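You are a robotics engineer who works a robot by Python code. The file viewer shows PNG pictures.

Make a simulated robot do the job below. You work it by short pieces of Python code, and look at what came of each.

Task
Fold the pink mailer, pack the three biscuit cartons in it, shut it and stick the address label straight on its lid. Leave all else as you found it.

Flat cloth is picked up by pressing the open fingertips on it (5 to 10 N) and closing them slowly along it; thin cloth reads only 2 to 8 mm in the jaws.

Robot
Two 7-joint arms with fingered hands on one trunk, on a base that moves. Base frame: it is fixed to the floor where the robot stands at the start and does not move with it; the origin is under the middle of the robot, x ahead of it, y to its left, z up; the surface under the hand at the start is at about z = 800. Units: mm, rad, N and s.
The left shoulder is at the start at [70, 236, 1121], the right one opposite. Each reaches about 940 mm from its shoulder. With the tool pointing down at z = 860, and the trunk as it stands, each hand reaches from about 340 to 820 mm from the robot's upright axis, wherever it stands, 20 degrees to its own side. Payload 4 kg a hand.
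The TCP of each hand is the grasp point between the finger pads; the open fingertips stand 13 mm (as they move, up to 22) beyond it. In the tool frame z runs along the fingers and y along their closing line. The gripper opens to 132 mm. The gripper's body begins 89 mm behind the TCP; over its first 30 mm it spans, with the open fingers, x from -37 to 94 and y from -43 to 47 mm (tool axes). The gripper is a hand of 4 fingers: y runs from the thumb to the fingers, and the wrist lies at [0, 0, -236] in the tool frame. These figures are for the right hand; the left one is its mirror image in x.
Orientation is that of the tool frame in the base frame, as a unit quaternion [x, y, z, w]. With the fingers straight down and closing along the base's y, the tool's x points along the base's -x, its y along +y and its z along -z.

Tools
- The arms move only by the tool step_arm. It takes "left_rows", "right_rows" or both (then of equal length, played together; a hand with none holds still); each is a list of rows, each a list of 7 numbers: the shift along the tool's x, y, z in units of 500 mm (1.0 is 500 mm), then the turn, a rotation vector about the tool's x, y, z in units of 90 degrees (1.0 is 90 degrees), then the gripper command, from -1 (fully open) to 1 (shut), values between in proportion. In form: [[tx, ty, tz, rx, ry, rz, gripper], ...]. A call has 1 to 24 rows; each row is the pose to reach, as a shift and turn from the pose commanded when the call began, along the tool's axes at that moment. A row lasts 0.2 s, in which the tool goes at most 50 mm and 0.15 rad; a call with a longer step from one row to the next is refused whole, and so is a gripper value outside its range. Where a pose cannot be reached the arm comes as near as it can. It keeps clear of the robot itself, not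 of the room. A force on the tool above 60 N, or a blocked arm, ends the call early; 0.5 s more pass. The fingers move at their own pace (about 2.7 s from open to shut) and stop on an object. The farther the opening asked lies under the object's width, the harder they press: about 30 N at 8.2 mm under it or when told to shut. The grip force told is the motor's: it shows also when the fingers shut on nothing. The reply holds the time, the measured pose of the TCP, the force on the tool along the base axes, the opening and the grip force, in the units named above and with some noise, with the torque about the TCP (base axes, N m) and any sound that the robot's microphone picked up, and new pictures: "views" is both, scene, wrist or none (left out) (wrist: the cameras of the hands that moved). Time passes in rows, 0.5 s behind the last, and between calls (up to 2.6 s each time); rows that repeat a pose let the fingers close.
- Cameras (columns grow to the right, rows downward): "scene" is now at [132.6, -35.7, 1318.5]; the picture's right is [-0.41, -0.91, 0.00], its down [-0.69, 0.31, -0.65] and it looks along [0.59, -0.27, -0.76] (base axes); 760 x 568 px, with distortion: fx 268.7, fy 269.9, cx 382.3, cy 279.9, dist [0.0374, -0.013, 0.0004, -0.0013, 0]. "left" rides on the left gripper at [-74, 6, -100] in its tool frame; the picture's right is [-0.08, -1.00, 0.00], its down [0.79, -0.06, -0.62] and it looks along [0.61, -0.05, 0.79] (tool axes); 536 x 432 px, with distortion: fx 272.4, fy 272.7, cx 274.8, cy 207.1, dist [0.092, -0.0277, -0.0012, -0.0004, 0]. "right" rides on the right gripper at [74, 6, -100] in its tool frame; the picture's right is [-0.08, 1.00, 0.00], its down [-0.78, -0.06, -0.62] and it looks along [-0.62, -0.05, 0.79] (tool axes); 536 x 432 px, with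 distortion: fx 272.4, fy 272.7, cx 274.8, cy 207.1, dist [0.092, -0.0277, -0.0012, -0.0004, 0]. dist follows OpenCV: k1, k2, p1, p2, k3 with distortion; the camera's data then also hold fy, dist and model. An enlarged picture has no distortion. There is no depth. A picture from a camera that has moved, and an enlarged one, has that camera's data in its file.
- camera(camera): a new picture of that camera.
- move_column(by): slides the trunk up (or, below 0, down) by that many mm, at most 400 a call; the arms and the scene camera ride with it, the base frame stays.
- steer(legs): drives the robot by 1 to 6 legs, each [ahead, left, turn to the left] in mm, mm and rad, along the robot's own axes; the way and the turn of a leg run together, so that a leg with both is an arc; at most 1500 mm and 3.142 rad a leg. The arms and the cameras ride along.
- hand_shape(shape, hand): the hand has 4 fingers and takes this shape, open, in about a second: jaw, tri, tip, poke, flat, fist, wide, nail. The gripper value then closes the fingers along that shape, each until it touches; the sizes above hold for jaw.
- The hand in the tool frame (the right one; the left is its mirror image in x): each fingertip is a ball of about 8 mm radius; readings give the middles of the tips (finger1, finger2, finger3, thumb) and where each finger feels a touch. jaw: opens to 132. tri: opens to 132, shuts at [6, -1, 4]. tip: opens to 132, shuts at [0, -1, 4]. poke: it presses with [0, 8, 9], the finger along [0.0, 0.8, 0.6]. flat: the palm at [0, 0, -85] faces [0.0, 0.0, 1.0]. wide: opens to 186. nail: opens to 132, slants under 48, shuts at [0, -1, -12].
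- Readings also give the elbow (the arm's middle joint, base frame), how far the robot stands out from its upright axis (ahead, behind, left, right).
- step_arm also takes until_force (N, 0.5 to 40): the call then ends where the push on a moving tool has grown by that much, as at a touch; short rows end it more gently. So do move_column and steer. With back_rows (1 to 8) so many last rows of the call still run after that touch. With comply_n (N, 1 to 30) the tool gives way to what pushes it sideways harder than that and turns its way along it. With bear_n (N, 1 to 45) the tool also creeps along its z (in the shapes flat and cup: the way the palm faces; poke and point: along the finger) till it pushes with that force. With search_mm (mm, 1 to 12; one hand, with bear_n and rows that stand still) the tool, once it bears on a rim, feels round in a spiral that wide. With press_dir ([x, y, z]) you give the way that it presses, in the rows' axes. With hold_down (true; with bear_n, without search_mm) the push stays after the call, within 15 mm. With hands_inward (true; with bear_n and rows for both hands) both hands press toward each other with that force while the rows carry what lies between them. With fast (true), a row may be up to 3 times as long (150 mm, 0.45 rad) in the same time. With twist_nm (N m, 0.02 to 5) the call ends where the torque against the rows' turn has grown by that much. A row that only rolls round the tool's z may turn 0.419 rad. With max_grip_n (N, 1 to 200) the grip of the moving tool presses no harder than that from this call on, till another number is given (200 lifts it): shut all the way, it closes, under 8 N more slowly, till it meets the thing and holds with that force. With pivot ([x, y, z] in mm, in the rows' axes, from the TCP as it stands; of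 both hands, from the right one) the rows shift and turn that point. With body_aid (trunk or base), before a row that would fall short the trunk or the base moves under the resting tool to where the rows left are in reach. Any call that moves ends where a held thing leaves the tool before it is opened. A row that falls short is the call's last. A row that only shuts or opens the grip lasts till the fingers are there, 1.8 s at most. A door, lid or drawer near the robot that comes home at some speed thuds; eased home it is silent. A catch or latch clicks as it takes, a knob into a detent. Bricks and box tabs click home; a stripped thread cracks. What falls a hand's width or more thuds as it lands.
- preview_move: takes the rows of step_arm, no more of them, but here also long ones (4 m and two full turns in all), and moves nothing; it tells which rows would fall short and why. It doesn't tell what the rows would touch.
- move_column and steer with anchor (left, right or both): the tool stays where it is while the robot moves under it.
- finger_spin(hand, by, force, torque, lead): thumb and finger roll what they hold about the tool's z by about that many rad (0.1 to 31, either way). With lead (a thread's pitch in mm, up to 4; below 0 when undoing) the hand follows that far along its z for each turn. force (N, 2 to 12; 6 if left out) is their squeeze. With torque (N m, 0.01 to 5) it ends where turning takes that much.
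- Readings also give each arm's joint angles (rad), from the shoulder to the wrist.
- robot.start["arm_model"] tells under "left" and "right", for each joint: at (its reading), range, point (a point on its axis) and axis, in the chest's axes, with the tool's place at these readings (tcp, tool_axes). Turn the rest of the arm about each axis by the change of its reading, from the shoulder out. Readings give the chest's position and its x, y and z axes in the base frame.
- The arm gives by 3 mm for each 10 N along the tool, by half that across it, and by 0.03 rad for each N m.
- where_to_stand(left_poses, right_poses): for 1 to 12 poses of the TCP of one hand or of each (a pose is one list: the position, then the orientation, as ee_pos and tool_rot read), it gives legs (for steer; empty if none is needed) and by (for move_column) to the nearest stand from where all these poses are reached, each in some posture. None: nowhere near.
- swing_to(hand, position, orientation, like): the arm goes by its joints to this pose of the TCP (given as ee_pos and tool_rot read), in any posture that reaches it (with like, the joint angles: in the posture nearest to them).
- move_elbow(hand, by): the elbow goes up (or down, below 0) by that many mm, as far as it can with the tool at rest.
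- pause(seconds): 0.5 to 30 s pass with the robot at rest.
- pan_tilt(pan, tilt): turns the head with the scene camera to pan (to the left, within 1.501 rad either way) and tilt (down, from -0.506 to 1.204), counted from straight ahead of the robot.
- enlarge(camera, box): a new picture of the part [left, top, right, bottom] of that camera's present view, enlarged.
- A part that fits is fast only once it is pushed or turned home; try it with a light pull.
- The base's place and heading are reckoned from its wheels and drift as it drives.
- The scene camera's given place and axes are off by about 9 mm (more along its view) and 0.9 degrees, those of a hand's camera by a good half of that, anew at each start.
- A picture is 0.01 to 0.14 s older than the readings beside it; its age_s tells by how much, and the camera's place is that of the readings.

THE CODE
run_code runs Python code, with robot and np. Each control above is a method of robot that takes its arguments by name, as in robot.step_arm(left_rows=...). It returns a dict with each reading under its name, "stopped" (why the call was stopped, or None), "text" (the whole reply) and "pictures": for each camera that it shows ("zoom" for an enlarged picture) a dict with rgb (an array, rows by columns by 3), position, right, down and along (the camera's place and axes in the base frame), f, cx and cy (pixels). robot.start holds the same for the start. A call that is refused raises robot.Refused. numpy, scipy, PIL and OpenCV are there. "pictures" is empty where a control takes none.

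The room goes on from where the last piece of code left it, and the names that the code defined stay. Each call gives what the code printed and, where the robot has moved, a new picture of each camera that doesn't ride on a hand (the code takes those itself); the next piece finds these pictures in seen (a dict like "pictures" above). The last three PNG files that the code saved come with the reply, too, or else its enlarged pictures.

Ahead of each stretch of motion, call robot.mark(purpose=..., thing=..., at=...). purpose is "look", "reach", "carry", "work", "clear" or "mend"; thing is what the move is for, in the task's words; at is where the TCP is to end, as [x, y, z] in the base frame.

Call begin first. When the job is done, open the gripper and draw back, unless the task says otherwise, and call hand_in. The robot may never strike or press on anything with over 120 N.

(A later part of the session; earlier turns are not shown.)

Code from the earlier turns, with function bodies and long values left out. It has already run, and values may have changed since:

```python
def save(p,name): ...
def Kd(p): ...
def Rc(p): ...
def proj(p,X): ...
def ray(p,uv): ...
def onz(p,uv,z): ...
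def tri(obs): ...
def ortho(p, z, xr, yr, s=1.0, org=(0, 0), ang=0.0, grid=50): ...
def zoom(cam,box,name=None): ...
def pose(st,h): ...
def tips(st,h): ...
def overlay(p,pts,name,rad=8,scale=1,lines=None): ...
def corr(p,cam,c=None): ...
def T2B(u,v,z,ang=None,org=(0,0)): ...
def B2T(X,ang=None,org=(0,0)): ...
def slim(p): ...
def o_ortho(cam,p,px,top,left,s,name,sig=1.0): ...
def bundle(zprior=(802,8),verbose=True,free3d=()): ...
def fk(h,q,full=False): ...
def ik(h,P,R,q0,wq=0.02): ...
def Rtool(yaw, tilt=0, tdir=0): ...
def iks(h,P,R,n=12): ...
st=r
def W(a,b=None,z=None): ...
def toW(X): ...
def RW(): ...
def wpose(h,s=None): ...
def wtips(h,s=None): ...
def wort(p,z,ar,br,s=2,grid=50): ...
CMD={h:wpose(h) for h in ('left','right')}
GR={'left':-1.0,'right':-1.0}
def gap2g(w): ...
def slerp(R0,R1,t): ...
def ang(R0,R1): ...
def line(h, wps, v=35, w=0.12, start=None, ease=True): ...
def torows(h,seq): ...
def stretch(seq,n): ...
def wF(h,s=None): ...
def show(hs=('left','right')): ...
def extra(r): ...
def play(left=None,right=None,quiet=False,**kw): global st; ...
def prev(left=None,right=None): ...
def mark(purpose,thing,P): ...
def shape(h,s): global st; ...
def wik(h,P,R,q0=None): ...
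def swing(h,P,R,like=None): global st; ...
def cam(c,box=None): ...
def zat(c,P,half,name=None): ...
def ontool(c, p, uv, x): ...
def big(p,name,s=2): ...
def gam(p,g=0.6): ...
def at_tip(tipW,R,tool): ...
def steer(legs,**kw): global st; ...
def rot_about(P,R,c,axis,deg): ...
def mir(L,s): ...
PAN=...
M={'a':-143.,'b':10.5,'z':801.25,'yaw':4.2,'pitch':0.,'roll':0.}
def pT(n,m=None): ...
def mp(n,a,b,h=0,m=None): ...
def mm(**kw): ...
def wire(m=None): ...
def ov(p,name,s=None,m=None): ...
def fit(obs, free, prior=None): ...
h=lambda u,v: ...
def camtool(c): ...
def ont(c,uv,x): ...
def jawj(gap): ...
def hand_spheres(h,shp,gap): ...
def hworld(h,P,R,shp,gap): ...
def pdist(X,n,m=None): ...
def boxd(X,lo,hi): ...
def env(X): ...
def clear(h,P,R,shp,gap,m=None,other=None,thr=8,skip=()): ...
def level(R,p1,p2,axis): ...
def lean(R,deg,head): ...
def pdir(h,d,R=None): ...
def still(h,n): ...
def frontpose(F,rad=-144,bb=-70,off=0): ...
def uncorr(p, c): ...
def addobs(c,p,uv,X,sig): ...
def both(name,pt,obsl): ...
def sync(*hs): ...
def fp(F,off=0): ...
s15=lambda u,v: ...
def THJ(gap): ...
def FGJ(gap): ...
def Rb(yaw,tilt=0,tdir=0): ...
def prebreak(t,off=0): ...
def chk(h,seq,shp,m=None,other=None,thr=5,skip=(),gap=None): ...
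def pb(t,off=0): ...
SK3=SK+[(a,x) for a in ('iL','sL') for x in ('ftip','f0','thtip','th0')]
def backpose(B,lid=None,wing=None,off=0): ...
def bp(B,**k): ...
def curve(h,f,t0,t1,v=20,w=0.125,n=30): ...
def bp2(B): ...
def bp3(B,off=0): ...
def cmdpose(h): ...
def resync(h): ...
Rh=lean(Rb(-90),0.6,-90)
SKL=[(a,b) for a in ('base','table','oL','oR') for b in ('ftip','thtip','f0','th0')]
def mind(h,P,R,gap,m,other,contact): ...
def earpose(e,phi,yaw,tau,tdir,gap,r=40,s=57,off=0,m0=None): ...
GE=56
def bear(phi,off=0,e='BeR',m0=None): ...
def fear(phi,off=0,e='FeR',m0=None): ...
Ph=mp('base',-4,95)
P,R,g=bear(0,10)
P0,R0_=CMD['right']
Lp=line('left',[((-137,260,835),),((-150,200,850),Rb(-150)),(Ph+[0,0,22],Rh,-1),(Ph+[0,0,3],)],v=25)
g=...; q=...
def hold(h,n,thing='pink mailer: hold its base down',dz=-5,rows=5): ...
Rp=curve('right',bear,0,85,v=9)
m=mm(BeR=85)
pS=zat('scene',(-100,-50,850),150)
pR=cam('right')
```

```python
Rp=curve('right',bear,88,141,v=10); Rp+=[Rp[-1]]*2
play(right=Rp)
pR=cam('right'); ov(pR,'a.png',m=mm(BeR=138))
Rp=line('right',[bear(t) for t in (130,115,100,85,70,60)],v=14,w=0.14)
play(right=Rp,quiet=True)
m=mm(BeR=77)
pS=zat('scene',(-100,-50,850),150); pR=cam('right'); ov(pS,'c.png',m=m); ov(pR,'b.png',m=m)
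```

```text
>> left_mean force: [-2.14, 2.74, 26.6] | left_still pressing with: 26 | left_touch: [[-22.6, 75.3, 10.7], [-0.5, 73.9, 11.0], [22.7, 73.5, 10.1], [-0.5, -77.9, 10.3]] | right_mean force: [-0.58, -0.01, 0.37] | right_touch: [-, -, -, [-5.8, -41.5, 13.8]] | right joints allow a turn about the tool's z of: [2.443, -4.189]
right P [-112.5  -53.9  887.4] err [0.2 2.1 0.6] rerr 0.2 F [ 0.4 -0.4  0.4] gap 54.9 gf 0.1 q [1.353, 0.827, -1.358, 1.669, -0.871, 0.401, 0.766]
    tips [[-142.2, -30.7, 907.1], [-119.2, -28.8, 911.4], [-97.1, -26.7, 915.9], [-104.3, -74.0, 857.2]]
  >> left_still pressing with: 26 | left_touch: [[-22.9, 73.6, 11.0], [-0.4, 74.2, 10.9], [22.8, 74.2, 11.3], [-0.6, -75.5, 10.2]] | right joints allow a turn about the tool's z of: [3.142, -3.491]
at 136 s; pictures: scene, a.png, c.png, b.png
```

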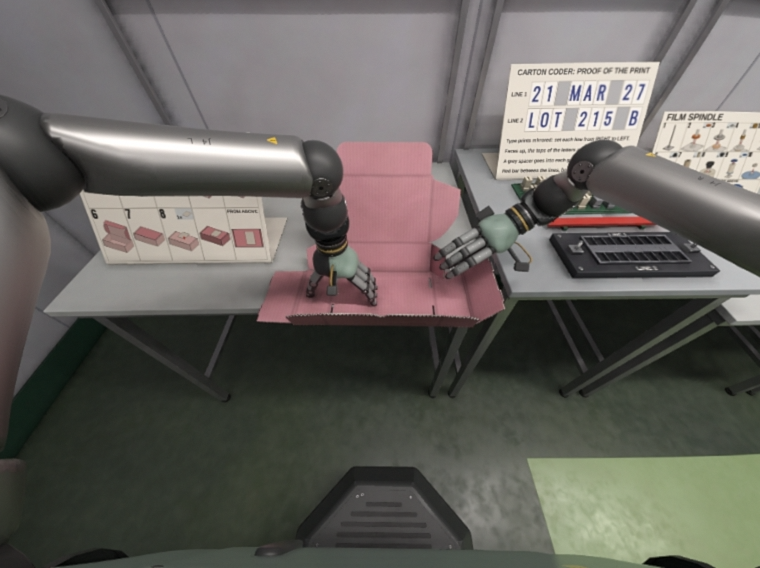

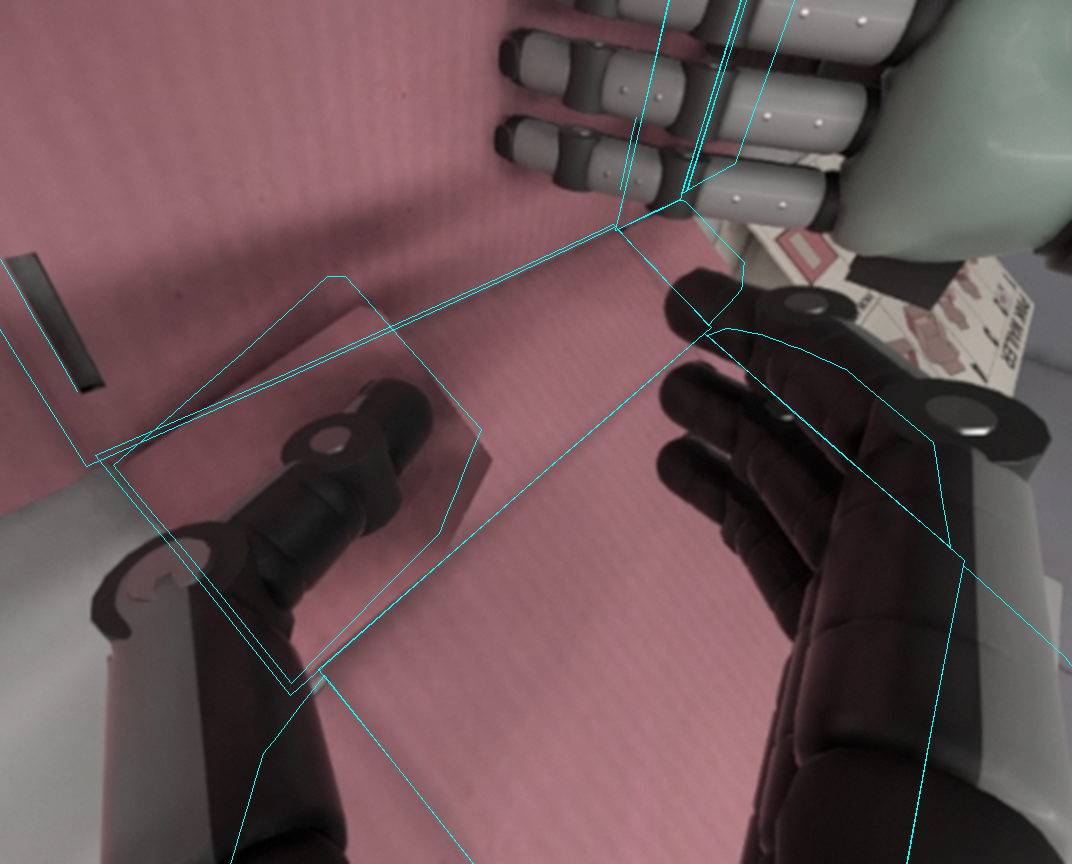

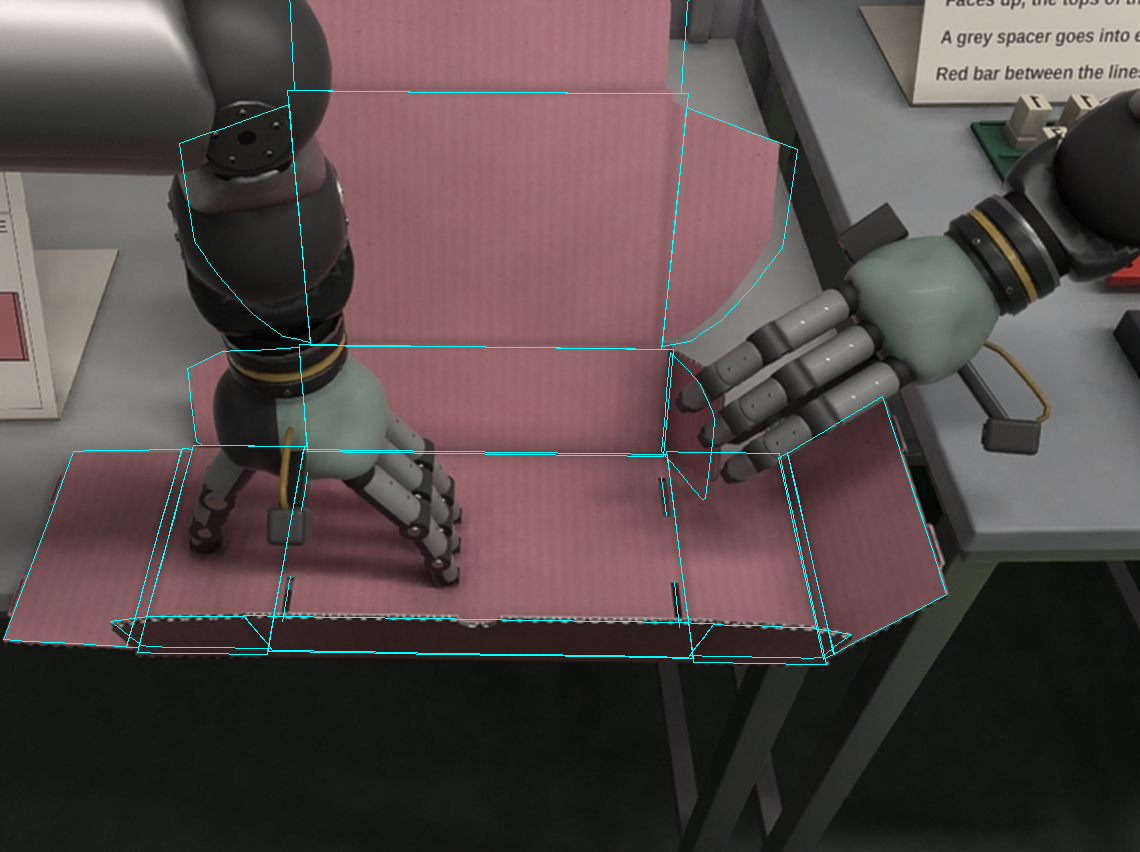

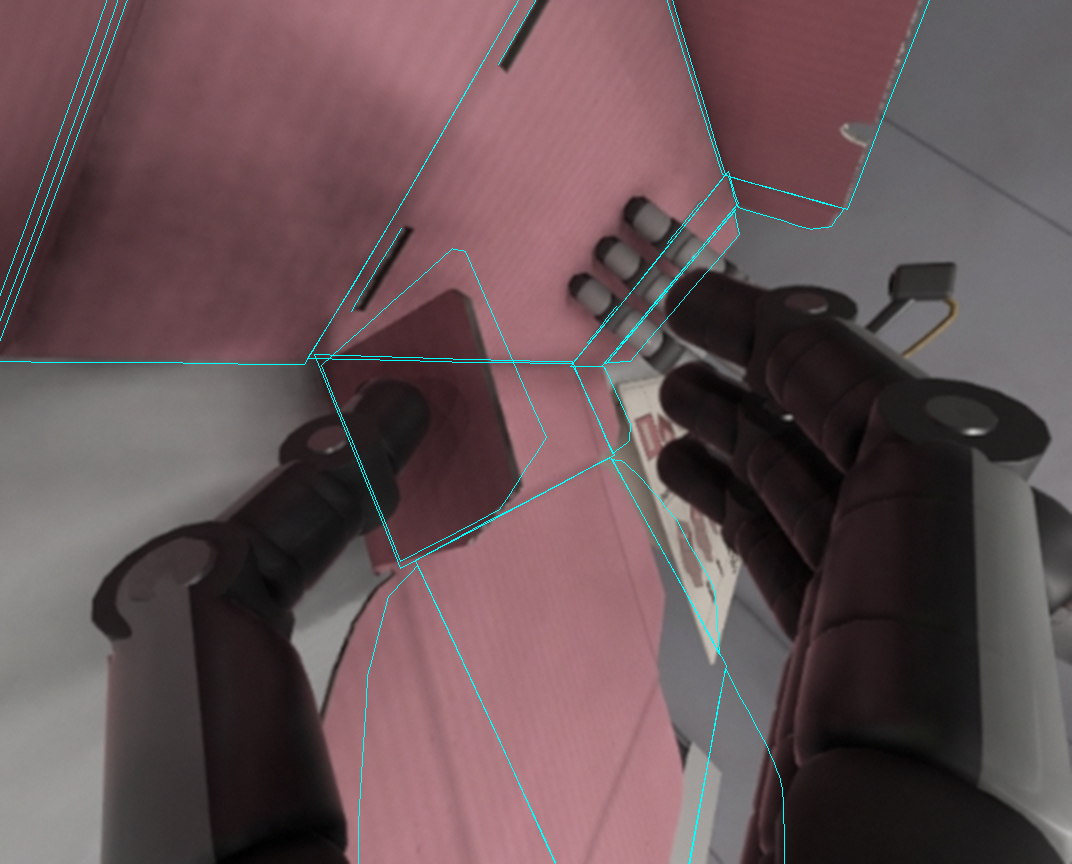

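```python
M['BeR']=75
obs=[(pS,s15(664,497),'base',42,-117),(pS,s15(677,601),'base',-42,-117),(pS,s15(289,597),'base',-42,117),(pS,s15(780,147),'wR',280,-178),(pS,s15(674,92),'lid',309.5,-112.5),(pS,s15(659,347),'lid',156,-112.5),(pS,s15(850,635),'FeR',-137,-194.5),(pS,s15(111,623),'FeL',-137,194.5),
 (pR,h(384,269),'base',42,-117),(pR,h(470,297),'BeR',85,-194.5),(pR,h(521,485),'BeR',137,-194.5),(pR,h(395,572),'lid',156,-112.5),(pR,h(664,599),'wL',222,178)]
fit(obs,['a','b','yaw','B','lid','BeR','F'])
```

```text
{'a': -158.9, 'b': 6.5, 'yaw': -0.2, 'B': 58.8, 'lid': 10.2, 'BeR': 74.4, 'F': 72.2}
res mm [ -0.9  -0.5  -0.5   2.2  -2.2   1.6   4.9  -1.1   4.   -0.8  -0.7  -3.2   0.2  -0.6  -0.9   0.5  -2.1   0.9  -0.6  -1.5   1.2   1.1   0.3   0.1  -2.2 -61.9]
at 136 s; pictures: none, as the robot has not moved
```

```python
M['lid']=7
resync('right')
P,R,g=fear(0,9)
P0,R0_=CMD['right']
Rp=line('right',[(P0+[-25,-12,32],),(P+[25,-2,62],R),(P+[-6,-2,45],),(P,)],v=22)
chk('right',Rp,'jaw',thr=6); prev(right=Rp)
for phi in (135,150):
    P_,R_,g=fear(phi); print(phi,mind('right',P_,R_,GE,mm(FeR=phi),('left',*wpose('left'),'jaw',132),'FeR'))
```

```text
right 16 [-262.4 -154.9  896.3] {'FeR:thtip': 4.2}
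every row is in reach
right fingertips at the last pose, as now bent (base frame): [[97.0, -422.0, 892.0], [112.0, -440.0, 892.0], [126.0, -458.0, 892.0], [78.0, -467.0, 833.0]]
135 (23.4, 'FeR:th0')
150 (19.9, 'FeR:th1')
at 136 s; pictures: scene
```

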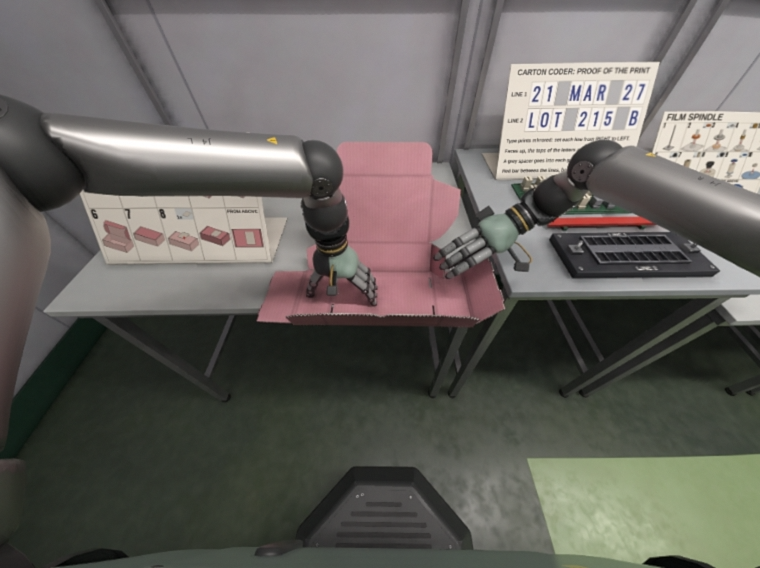

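```python
import inspect
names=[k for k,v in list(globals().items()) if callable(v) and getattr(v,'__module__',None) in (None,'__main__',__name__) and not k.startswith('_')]
print(names)
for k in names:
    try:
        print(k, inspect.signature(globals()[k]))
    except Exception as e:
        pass
print(M)
print(PAN)
p=cam('scene')
ov(p,'ov.png')
```

```text
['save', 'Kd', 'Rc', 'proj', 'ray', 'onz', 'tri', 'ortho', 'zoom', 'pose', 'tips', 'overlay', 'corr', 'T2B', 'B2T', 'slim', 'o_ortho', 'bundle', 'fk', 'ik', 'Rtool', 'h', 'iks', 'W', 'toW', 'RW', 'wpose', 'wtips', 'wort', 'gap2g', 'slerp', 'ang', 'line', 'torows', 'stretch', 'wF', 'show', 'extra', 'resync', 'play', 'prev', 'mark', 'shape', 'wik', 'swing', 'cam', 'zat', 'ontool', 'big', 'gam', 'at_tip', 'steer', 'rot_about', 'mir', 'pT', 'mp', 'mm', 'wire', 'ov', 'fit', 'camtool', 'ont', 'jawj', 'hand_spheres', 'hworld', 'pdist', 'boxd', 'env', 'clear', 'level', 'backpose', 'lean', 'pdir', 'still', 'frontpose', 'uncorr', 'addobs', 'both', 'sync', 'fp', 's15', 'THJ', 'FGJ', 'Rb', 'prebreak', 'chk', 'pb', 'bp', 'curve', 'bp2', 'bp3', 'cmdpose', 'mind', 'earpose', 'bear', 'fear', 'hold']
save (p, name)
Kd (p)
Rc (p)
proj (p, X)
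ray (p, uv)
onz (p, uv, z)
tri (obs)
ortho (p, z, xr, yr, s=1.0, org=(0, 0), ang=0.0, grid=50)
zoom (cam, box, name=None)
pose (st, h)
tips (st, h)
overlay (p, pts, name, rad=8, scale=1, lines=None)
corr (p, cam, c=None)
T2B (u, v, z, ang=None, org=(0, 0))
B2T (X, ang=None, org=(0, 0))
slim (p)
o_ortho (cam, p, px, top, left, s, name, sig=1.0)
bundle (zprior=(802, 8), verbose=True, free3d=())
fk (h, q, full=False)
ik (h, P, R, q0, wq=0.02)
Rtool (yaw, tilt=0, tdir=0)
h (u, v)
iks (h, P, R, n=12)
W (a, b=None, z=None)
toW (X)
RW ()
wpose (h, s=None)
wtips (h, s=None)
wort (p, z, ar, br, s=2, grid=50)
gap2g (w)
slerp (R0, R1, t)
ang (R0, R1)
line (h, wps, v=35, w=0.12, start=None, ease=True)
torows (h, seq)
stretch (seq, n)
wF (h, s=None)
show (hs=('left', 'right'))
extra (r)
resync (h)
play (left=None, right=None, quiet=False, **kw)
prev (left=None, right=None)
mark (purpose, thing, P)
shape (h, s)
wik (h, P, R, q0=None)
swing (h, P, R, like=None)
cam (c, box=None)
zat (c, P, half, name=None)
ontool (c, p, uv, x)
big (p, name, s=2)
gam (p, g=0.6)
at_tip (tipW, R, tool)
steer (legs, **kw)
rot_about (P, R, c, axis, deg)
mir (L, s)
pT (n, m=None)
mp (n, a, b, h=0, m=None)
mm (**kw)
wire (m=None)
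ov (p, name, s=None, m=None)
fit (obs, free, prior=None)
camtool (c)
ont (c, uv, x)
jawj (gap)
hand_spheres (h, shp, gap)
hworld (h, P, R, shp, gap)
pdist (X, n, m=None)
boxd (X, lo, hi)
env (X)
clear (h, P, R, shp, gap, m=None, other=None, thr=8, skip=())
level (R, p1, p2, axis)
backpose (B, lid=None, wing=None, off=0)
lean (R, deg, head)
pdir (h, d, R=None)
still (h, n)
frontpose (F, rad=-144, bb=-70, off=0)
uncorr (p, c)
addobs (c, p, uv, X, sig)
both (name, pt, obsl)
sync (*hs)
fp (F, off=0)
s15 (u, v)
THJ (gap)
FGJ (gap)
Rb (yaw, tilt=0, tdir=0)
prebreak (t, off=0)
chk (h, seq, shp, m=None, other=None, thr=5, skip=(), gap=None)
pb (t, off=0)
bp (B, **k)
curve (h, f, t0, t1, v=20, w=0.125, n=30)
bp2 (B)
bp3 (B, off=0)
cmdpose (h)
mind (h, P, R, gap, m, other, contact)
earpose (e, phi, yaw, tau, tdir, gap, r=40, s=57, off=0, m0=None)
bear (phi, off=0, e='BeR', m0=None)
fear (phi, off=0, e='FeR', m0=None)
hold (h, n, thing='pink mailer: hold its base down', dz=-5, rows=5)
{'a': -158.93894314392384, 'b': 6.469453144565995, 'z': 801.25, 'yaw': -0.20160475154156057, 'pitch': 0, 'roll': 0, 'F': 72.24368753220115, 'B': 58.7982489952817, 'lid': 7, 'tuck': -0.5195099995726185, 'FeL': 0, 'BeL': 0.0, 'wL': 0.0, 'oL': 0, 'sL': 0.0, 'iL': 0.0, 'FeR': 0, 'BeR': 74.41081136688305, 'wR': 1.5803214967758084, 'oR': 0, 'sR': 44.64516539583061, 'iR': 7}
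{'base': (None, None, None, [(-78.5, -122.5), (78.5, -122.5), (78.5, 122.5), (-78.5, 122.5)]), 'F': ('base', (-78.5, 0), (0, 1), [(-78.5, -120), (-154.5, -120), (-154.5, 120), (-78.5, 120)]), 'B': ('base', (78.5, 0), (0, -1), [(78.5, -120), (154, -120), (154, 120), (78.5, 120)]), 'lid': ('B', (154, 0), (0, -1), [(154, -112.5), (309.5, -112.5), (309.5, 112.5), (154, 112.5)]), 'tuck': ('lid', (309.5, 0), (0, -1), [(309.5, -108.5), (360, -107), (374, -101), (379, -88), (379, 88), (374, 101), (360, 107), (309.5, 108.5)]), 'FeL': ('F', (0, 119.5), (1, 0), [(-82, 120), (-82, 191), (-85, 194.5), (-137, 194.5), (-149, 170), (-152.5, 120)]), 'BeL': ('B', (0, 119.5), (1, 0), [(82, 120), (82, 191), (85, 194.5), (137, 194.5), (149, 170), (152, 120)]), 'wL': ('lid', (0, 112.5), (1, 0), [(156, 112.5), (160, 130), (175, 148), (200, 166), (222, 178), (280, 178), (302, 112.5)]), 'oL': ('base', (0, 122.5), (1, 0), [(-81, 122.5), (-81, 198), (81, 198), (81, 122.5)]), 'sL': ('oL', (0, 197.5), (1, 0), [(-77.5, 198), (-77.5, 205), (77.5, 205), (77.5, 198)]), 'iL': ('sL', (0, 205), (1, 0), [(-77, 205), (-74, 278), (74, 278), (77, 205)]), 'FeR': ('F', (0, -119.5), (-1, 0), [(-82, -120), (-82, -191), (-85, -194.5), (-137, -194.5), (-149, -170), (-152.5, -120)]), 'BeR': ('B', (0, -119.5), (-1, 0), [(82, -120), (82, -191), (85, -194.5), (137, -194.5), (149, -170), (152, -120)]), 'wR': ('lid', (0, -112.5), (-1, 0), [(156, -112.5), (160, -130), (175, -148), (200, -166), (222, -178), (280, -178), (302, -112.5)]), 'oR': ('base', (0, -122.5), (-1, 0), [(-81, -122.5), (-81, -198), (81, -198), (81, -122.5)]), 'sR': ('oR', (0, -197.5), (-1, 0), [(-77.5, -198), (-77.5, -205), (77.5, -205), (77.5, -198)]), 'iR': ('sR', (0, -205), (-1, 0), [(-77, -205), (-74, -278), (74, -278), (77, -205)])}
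at 136 s; pictures: ov.png
```

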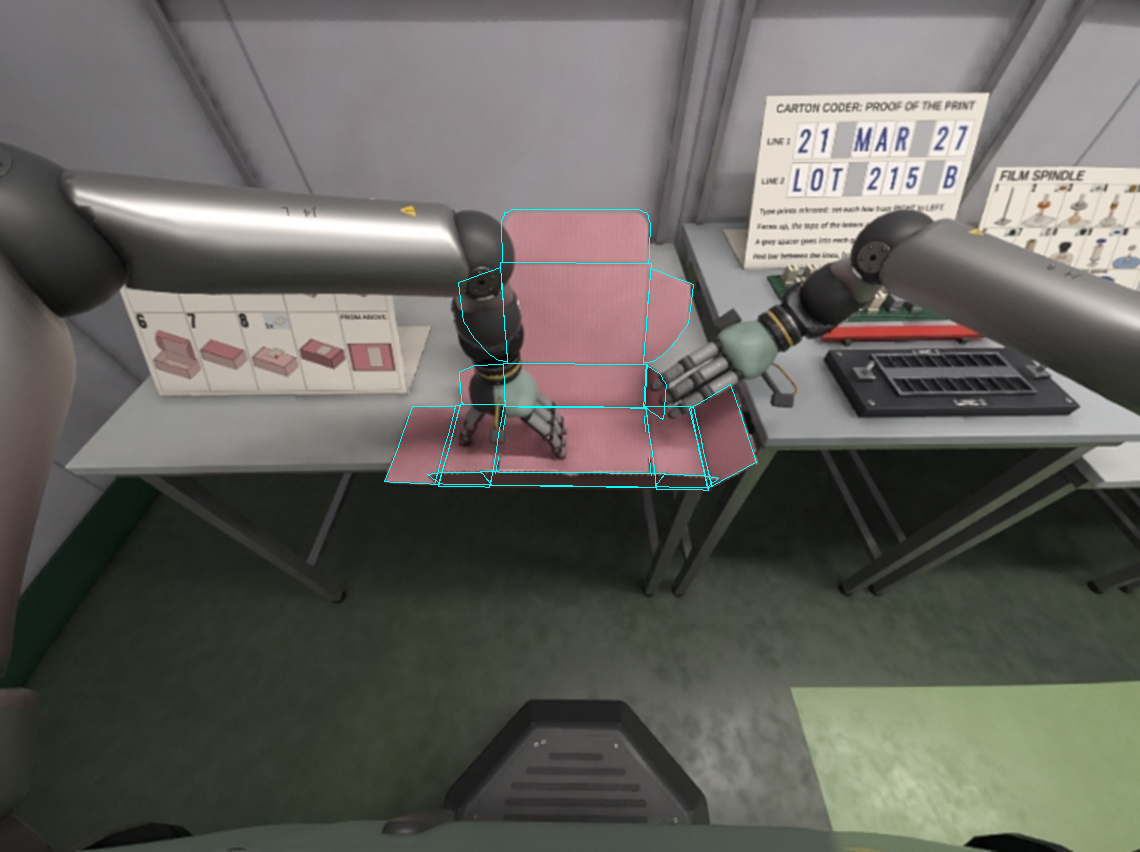

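```python
Rp2=[(p_+np.array([0,0,7*np.sin(np.pi*min(1,i/16))**2]),r_,g_) for i,(p_,r_,g_) in enumerate(Rp)]
oth=('left',)+wpose('left')+('jaw',132)
chk('right',Rp2,'jaw',other=oth,thr=6)
mark('reach','pink mailer: front right ear',Rp2[-1][0])
play(right=Rp2)
p=cam('right'); ov(p,'ovr.png')
q=zat('scene',mp('FeR',-120,-160),90); ov(q,'ovz.png')
```

```text
right 16 [-262.4 -154.9  896.3] {'FeR:thtip': 4.2}
  >> left_still pressing with: 26 | left_touch: [[-23.3, 73.0, 12.6], [-0.2, 73.5, 12.5], [22.8, 74.2, 11.5], [-0.1, -75.7, 10.7]] | right joints allow a turn about the tool's z of: [1.571, -4.189]
right P [-258.4 -154.9  868. ] err [ 0.1 -1.2  0.9] rerr 0.4 F [-0.3 -1.   0.3] gap 55.3 gf 0.1 q [1.035, 1.496, -1.325, 2.412, -0.459, -0.012, 1.293]
    tips [[-266.5, -122.8, 894.7], [-246.0, -134.2, 893.9], [-226.1, -145.0, 893.5], [-268.1, -170.3, 833.9]]
at 141 s; pictures: scene, ovr.png, ovz.png
```

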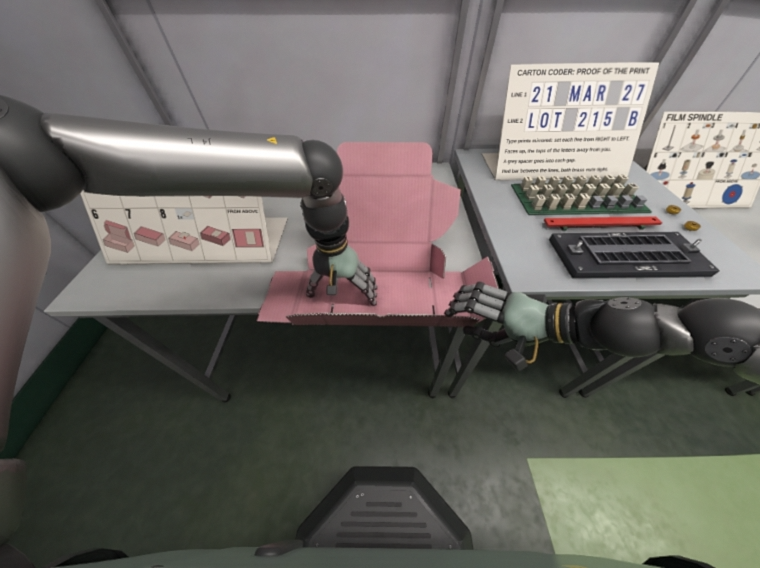

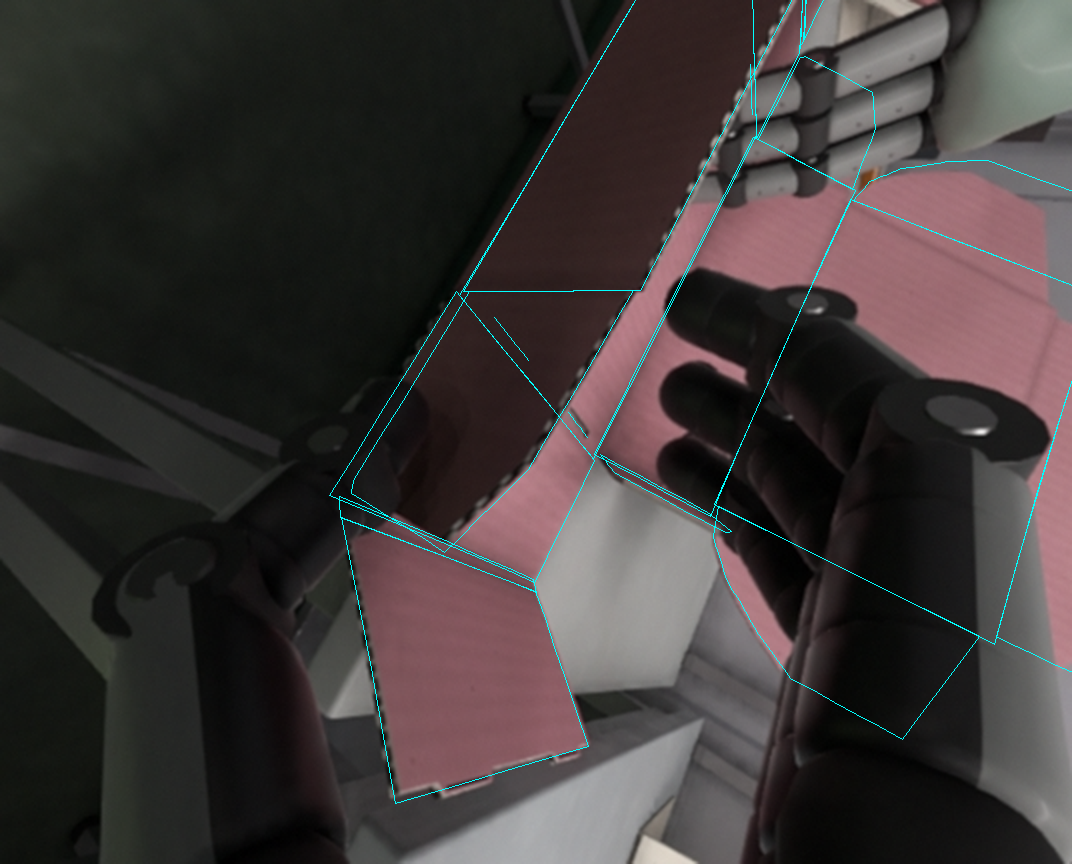

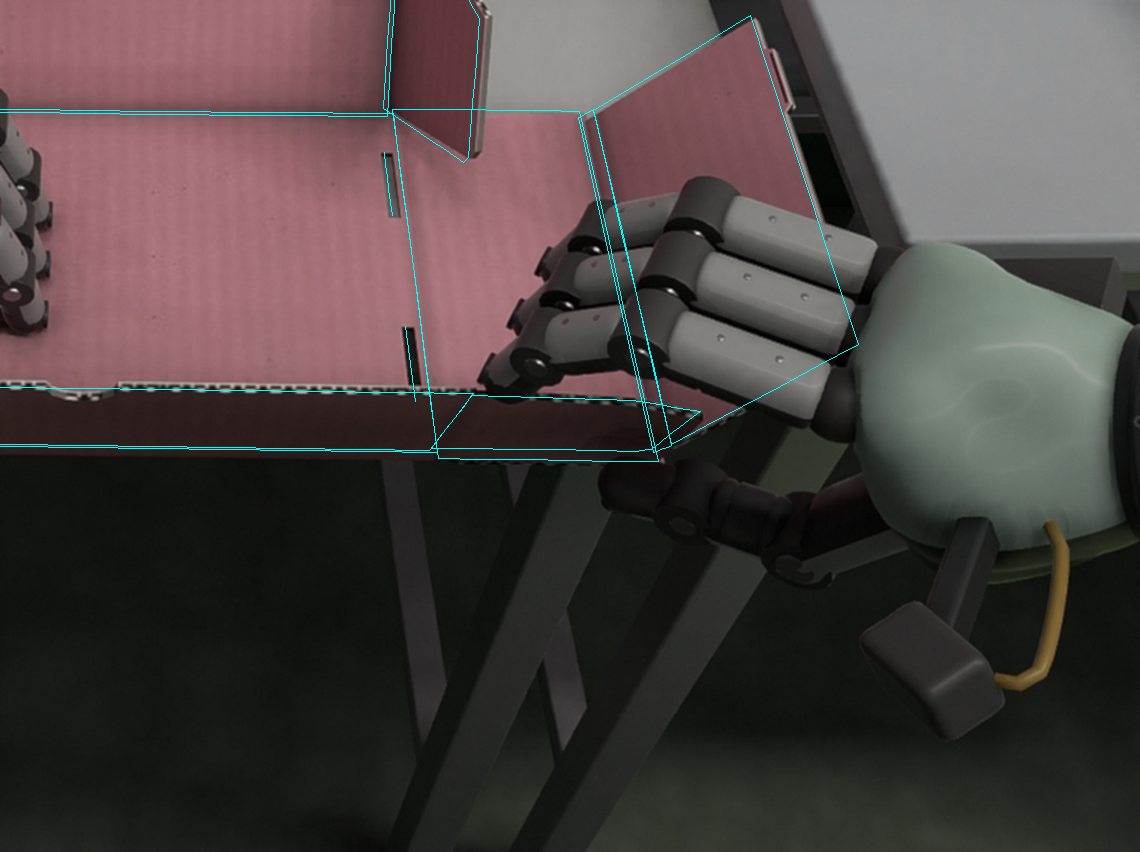

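```python
for ph in range(0,151,15):
    P_,R_,g_=fear(ph); print(ph,P_.round(0),mind('right',P_,R_,GE,mm(FeR=ph),oth,'FeR'))
seq=curve('right',fear,0,148,v=10)
print(len(seq))
mark('work','pink mailer: fold the front right ear in',seq[-1][0])
play(right=seq+[seq[-1]]*2)
p=cam('right'); ov(p,'ovr.png',m=mm(FeR=148))
q=zat('scene',mp('base',-40,-120),90); ov(q,'ovz.png',m=mm(FeR=148))
```

```text
0 [-250. -154.  870.] (11.2, 'FeR:th1')
15 [-236. -154.  874.] (16.0, 'FeR:th1')
30 [-222. -151.  879.] (16.4, 'iR:th1')
45 [-211. -143.  883.] (12.3, 'iR:th1')
60 [-203. -132.  886.] (20.7, 'iR:th1')
75 [-197. -119.  889.] (24.2, 'FeR:th0')
90 [-195. -104.  890.] (24.4, 'FeR:th0')
105 [-196.  -89.  890.] (24.4, 'FeR:th0')
120 [-201.  -74.  889.] (24.0, 'FeR:th0')
135 [-210.  -61.  887.] (23.4, 'FeR:th0')
150 [-220.  -50.  884.] (19.9, 'FeR:th1')
19
  >> left_mean force: [-0.68, 2.02, 24.8] | left_still pressing with: 26 | left_touch: [[-22.3, 74.4, 11.5], [-0.1, 74.1, 11.2], [22.6, 73.5, 11.0], [0.6, -77.4, 10.9]] | right_mean force: [0.37, -0.84, 0.38] | right_touch: [-, -, -, [5.4, -42.7, 14.2]] | right joints allow a turn about the tool's z of: [2.269, -4.189]
right P [-218.5  -52.9  884.3] err [-0.3 -1.3 -0.1] rerr 0.3 F [ 0.1 -0.2  0.2] gap 55.3 gf 0.0 q [1.358, 0.885, -1.41, 1.812, -0.939, 0.602, 0.831]
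    tips [[-247.1, -35.9, 910.8], [-224.4, -29.6, 910.2], [-202.7, -23.2, 910.0], [-214.3, -69.8, 851.3]]
at 146 s; pictures: scene, ovr.png, ovz.png
```

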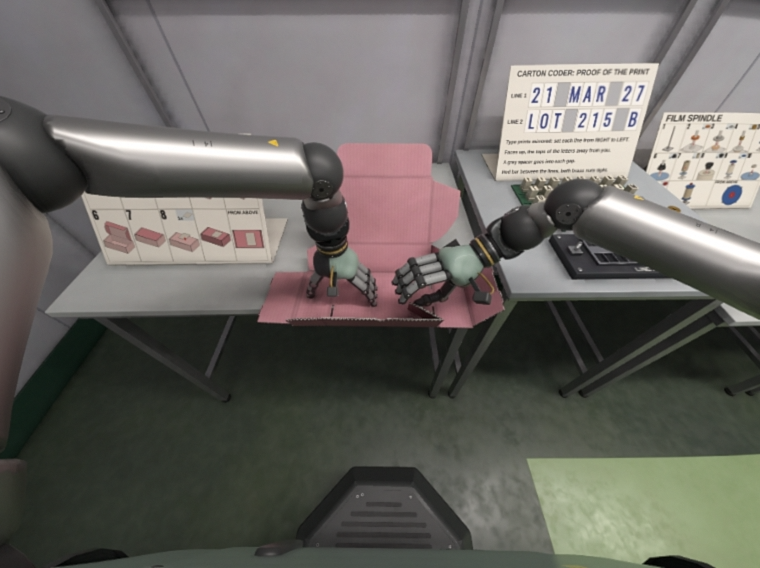

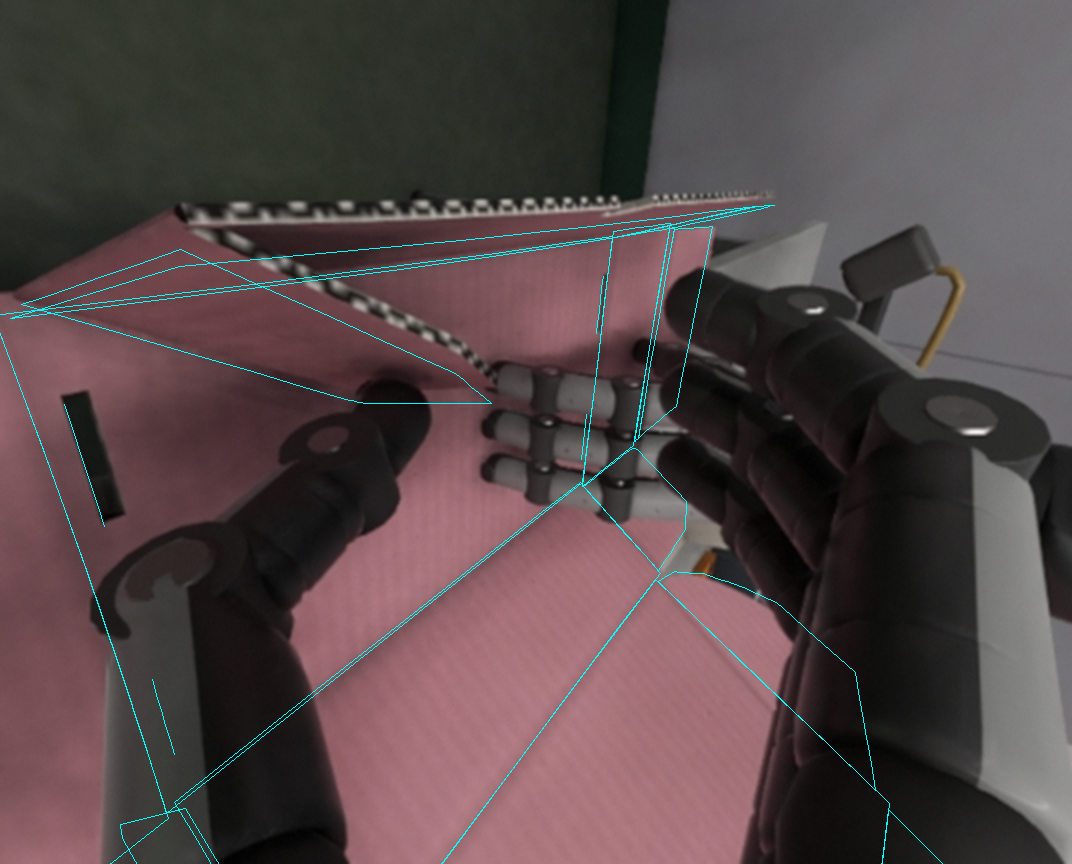

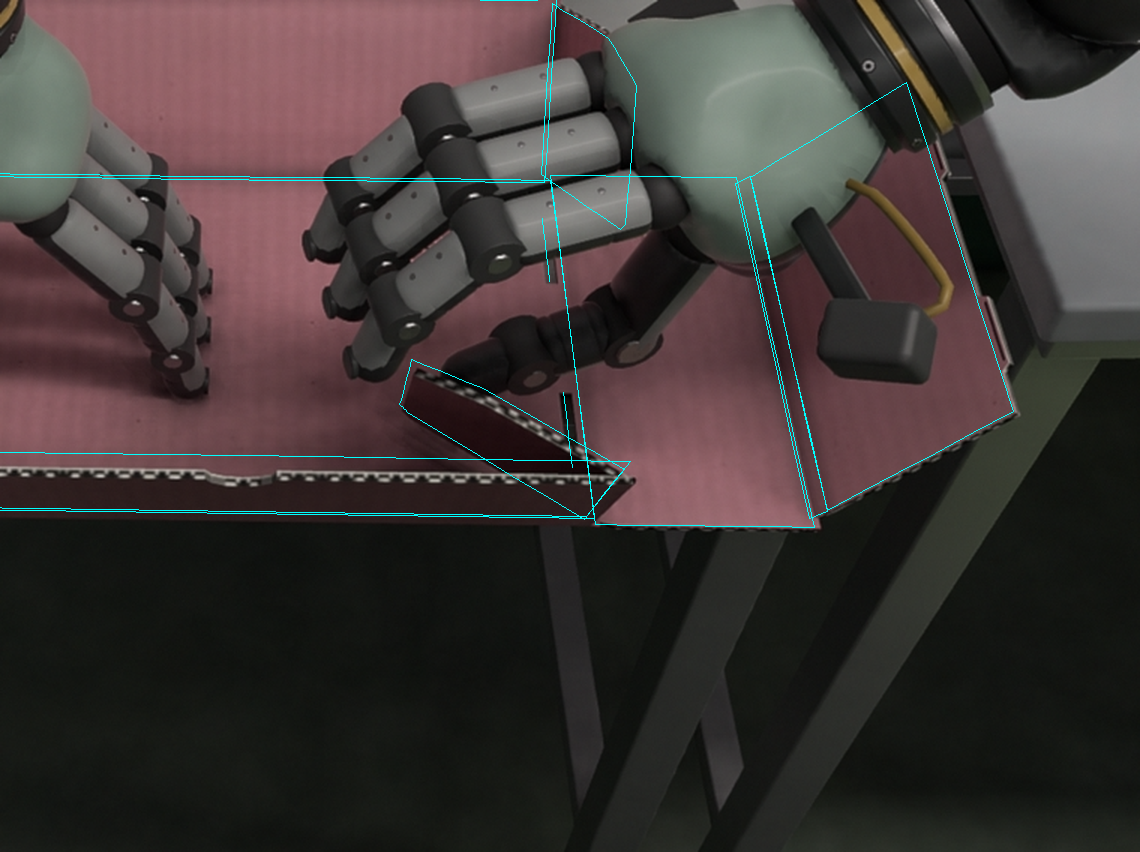

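```python
M['FeR']=142;M['F']=66
fit([(p,h(178,214),'F',-154.5,-120),(p,h(773,196),'FeL',-137,194.5),(p,h(494,378),'FeR',-137,-194.5),(q,s15(630,481),'F',-154.5,-120)],['F','FeR'])
```

```text
{'F': 67.6, 'FeR': 149.3}
res mm [-2.4 -0.3 -6.1  2.1  0.8  0.1  0.5 -0.1]
at 146 s; pictures: none, as the robot has not moved
```

```python
ov(p,'ovr.png',m=mm(F=66,FeR=146)); ov(q,'ovz.png',m=mm(F=66,FeR=146))
```

```text
at 146 s; pictures: ovr.png, ovz.png
```

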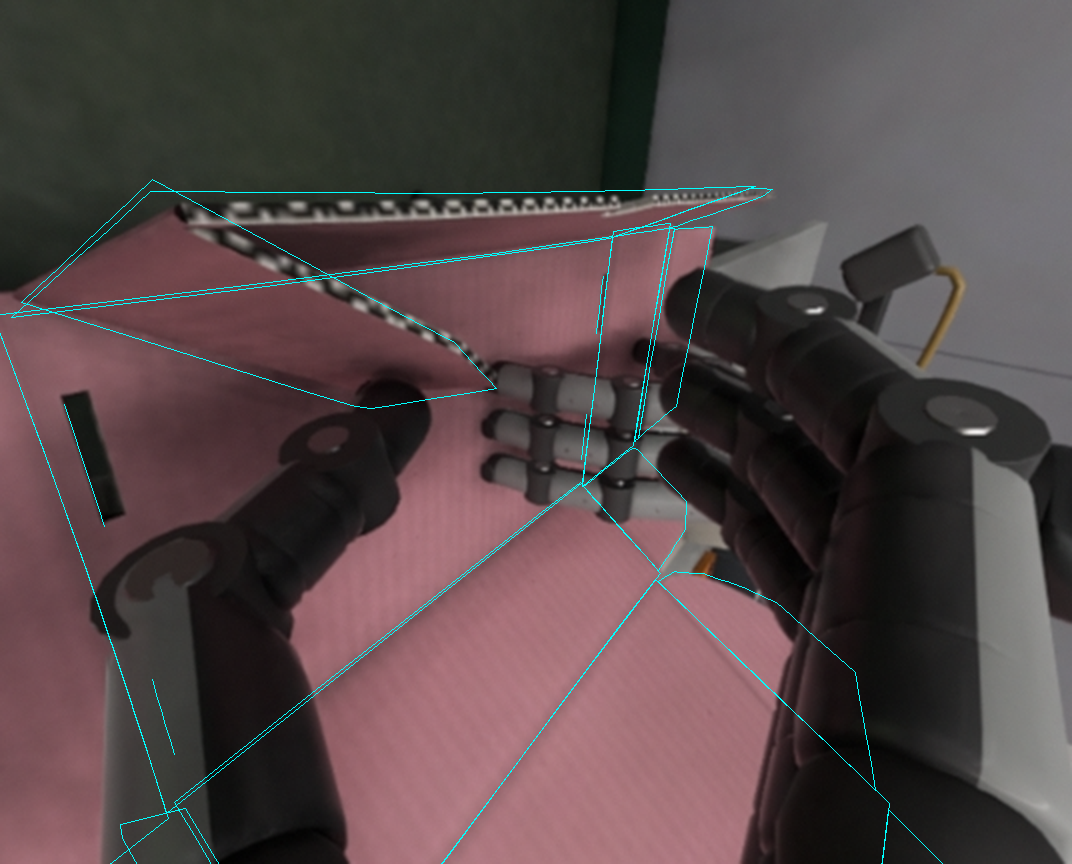

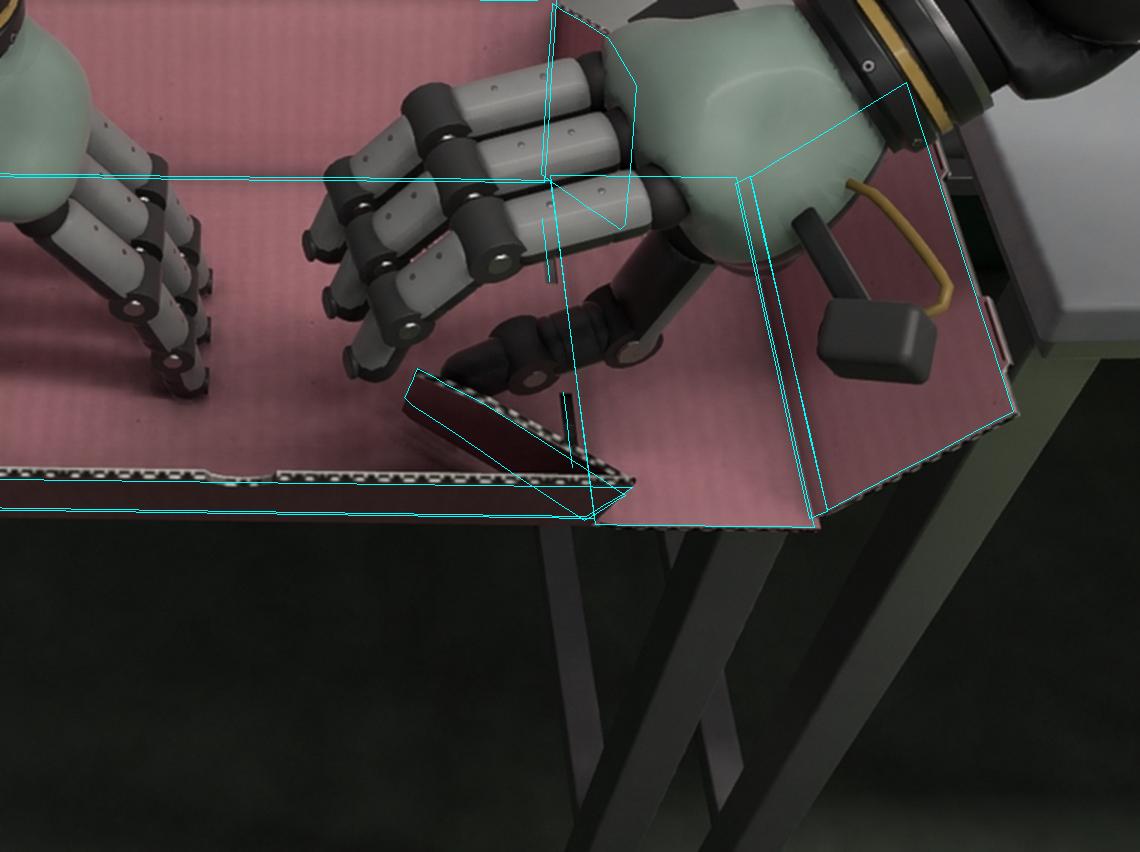

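```python
M['F']=68;M['FeR']=147
print({k:v for k,v in st.items() if k not in('pictures','text')})
am=robot.start['arm_model']['right']
print([j['range'] for j in am['joints']] if 'joints' in am else am)
```

```text
{'stopped': None, 'clock': 145.5, 'left_ee_pos': [274.4, -252.9, 814.0], 'left_tool_rot': [0.983, -0.185, 0.001, 0.003], 'left_contact_force': [-1.4, 3.6, 26.2], 'left_mean force': [-0.68, 2.02, 24.8], 'left_still pressing with': 26, 'left_moment': [0.31, -0.1, 0.03], 'left_finger_gap': 132.0, 'left_finger_force': 0.1, 'left_shape': 'jaw', 'left_fingertips': [[-23.1, 74.0, 4.9], [-0.3, 73.6, 5.1], [23.2, 74.1, 4.8], [0.2, -74.5, 3.6]], 'left_touch': [[-22.3, 74.4, 11.5], [-0.1, 74.1, 11.2], [22.6, 73.5, 11.0], [0.6, -77.4, 10.9]], 'left_joint angles': [1.857, 0.382, -1.976, 1.679, -1.241, 0.229, 1.274], 'left_elbow': [224.1, 20.4, 1206.4], 'right_ee_pos': [166.4, -375.5, 884.3], 'right_tool_rot': [0.048, 0.885, 0.463, 0.026], 'right_contact_force': [0.0, -0.2, 0.2], 'right_mean force': [0.37, -0.84, 0.38], 'right_moment': [-0.01, -0.04, 0.02], 'right_finger_gap': 55.3, 'right_finger_force': 0.0, 'right_shape': 'jaw', 'right_fingertips': [[23.3, 35.3, 4.3], [-0.2, 35.0, 5.0], [-22.8, 35.2, 5.7], [0.3, -37.1, 4.5]], 'right_touch': [None, None, None, [5.4, -42.7, 14.2]], 'right_joint angles': [1.358, 0.885, -1.41, 1.812, -0.939, 0.602, 0.831], 'right_elbow': [-146.1, -719.9, 1079.4], "right joints allow a turn about the tool's z of": [2.269, -4.189], 'trunk travel left (down, up)': [-601.0, 339.0], 'robot x, y, heading': [-266.7, -158.8, -0.359], 'stands out': [590.0, 288.0, 413.0, 560.0], 'chest position': [-262.0, -156.5, 1124.5], 'chest axes': [[0.9345, -0.3561, -0.0015], [0.3561, 0.9345, 0.0009], [0.0011, -0.0014, 1.0]], 'head pan, tilt': [0.002, 0.878]}
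{'at': [-0.18727, 2.55656, 0.44506, 1.93348, -1.18613, 0.90757, 0.88698], 'range': [[-1.15192, 2.96706], [-0.40143, 2.56563], [-2.56563, 2.56563], [0.03491, 2.51327], [-1.46608, 1.46608], [-2.00713, 2.00713], [-3.00197, 3.00197]], 'point': [[66.7, -161.6, 0.6], [66.7, -234.9, 0.6], [82.6, -292.4, 86.0], [149.0, -415.3, 287.5], [392.5, -278.6, 248.7], [440.6, -317.7, 200.6], [440.9, -317.8, 145.6]], 'axis': [[0.0, -1.0, 0.0006], [-0.9831, 0.0001, 0.1833], [0.1528, -0.5518, 0.8199], [-0.3318, 0.7528, 0.5685], [0.4731, -0.3885, 0.7907], [0.6319, 0.775, 0.0027], [0.005, -0.0006, -1.0]], 'slides': [False, False, False, False, False, False, False], 'tcp': [441.8, -317.9, -35.7], 'tool_axes': [[-1.0, 0.0002, -0.005], [0.0002, 1.0, -0.0006], [0.005, -0.0006, -1.0]]}
at 146 s; pictures: none, as the robot has not moved
```

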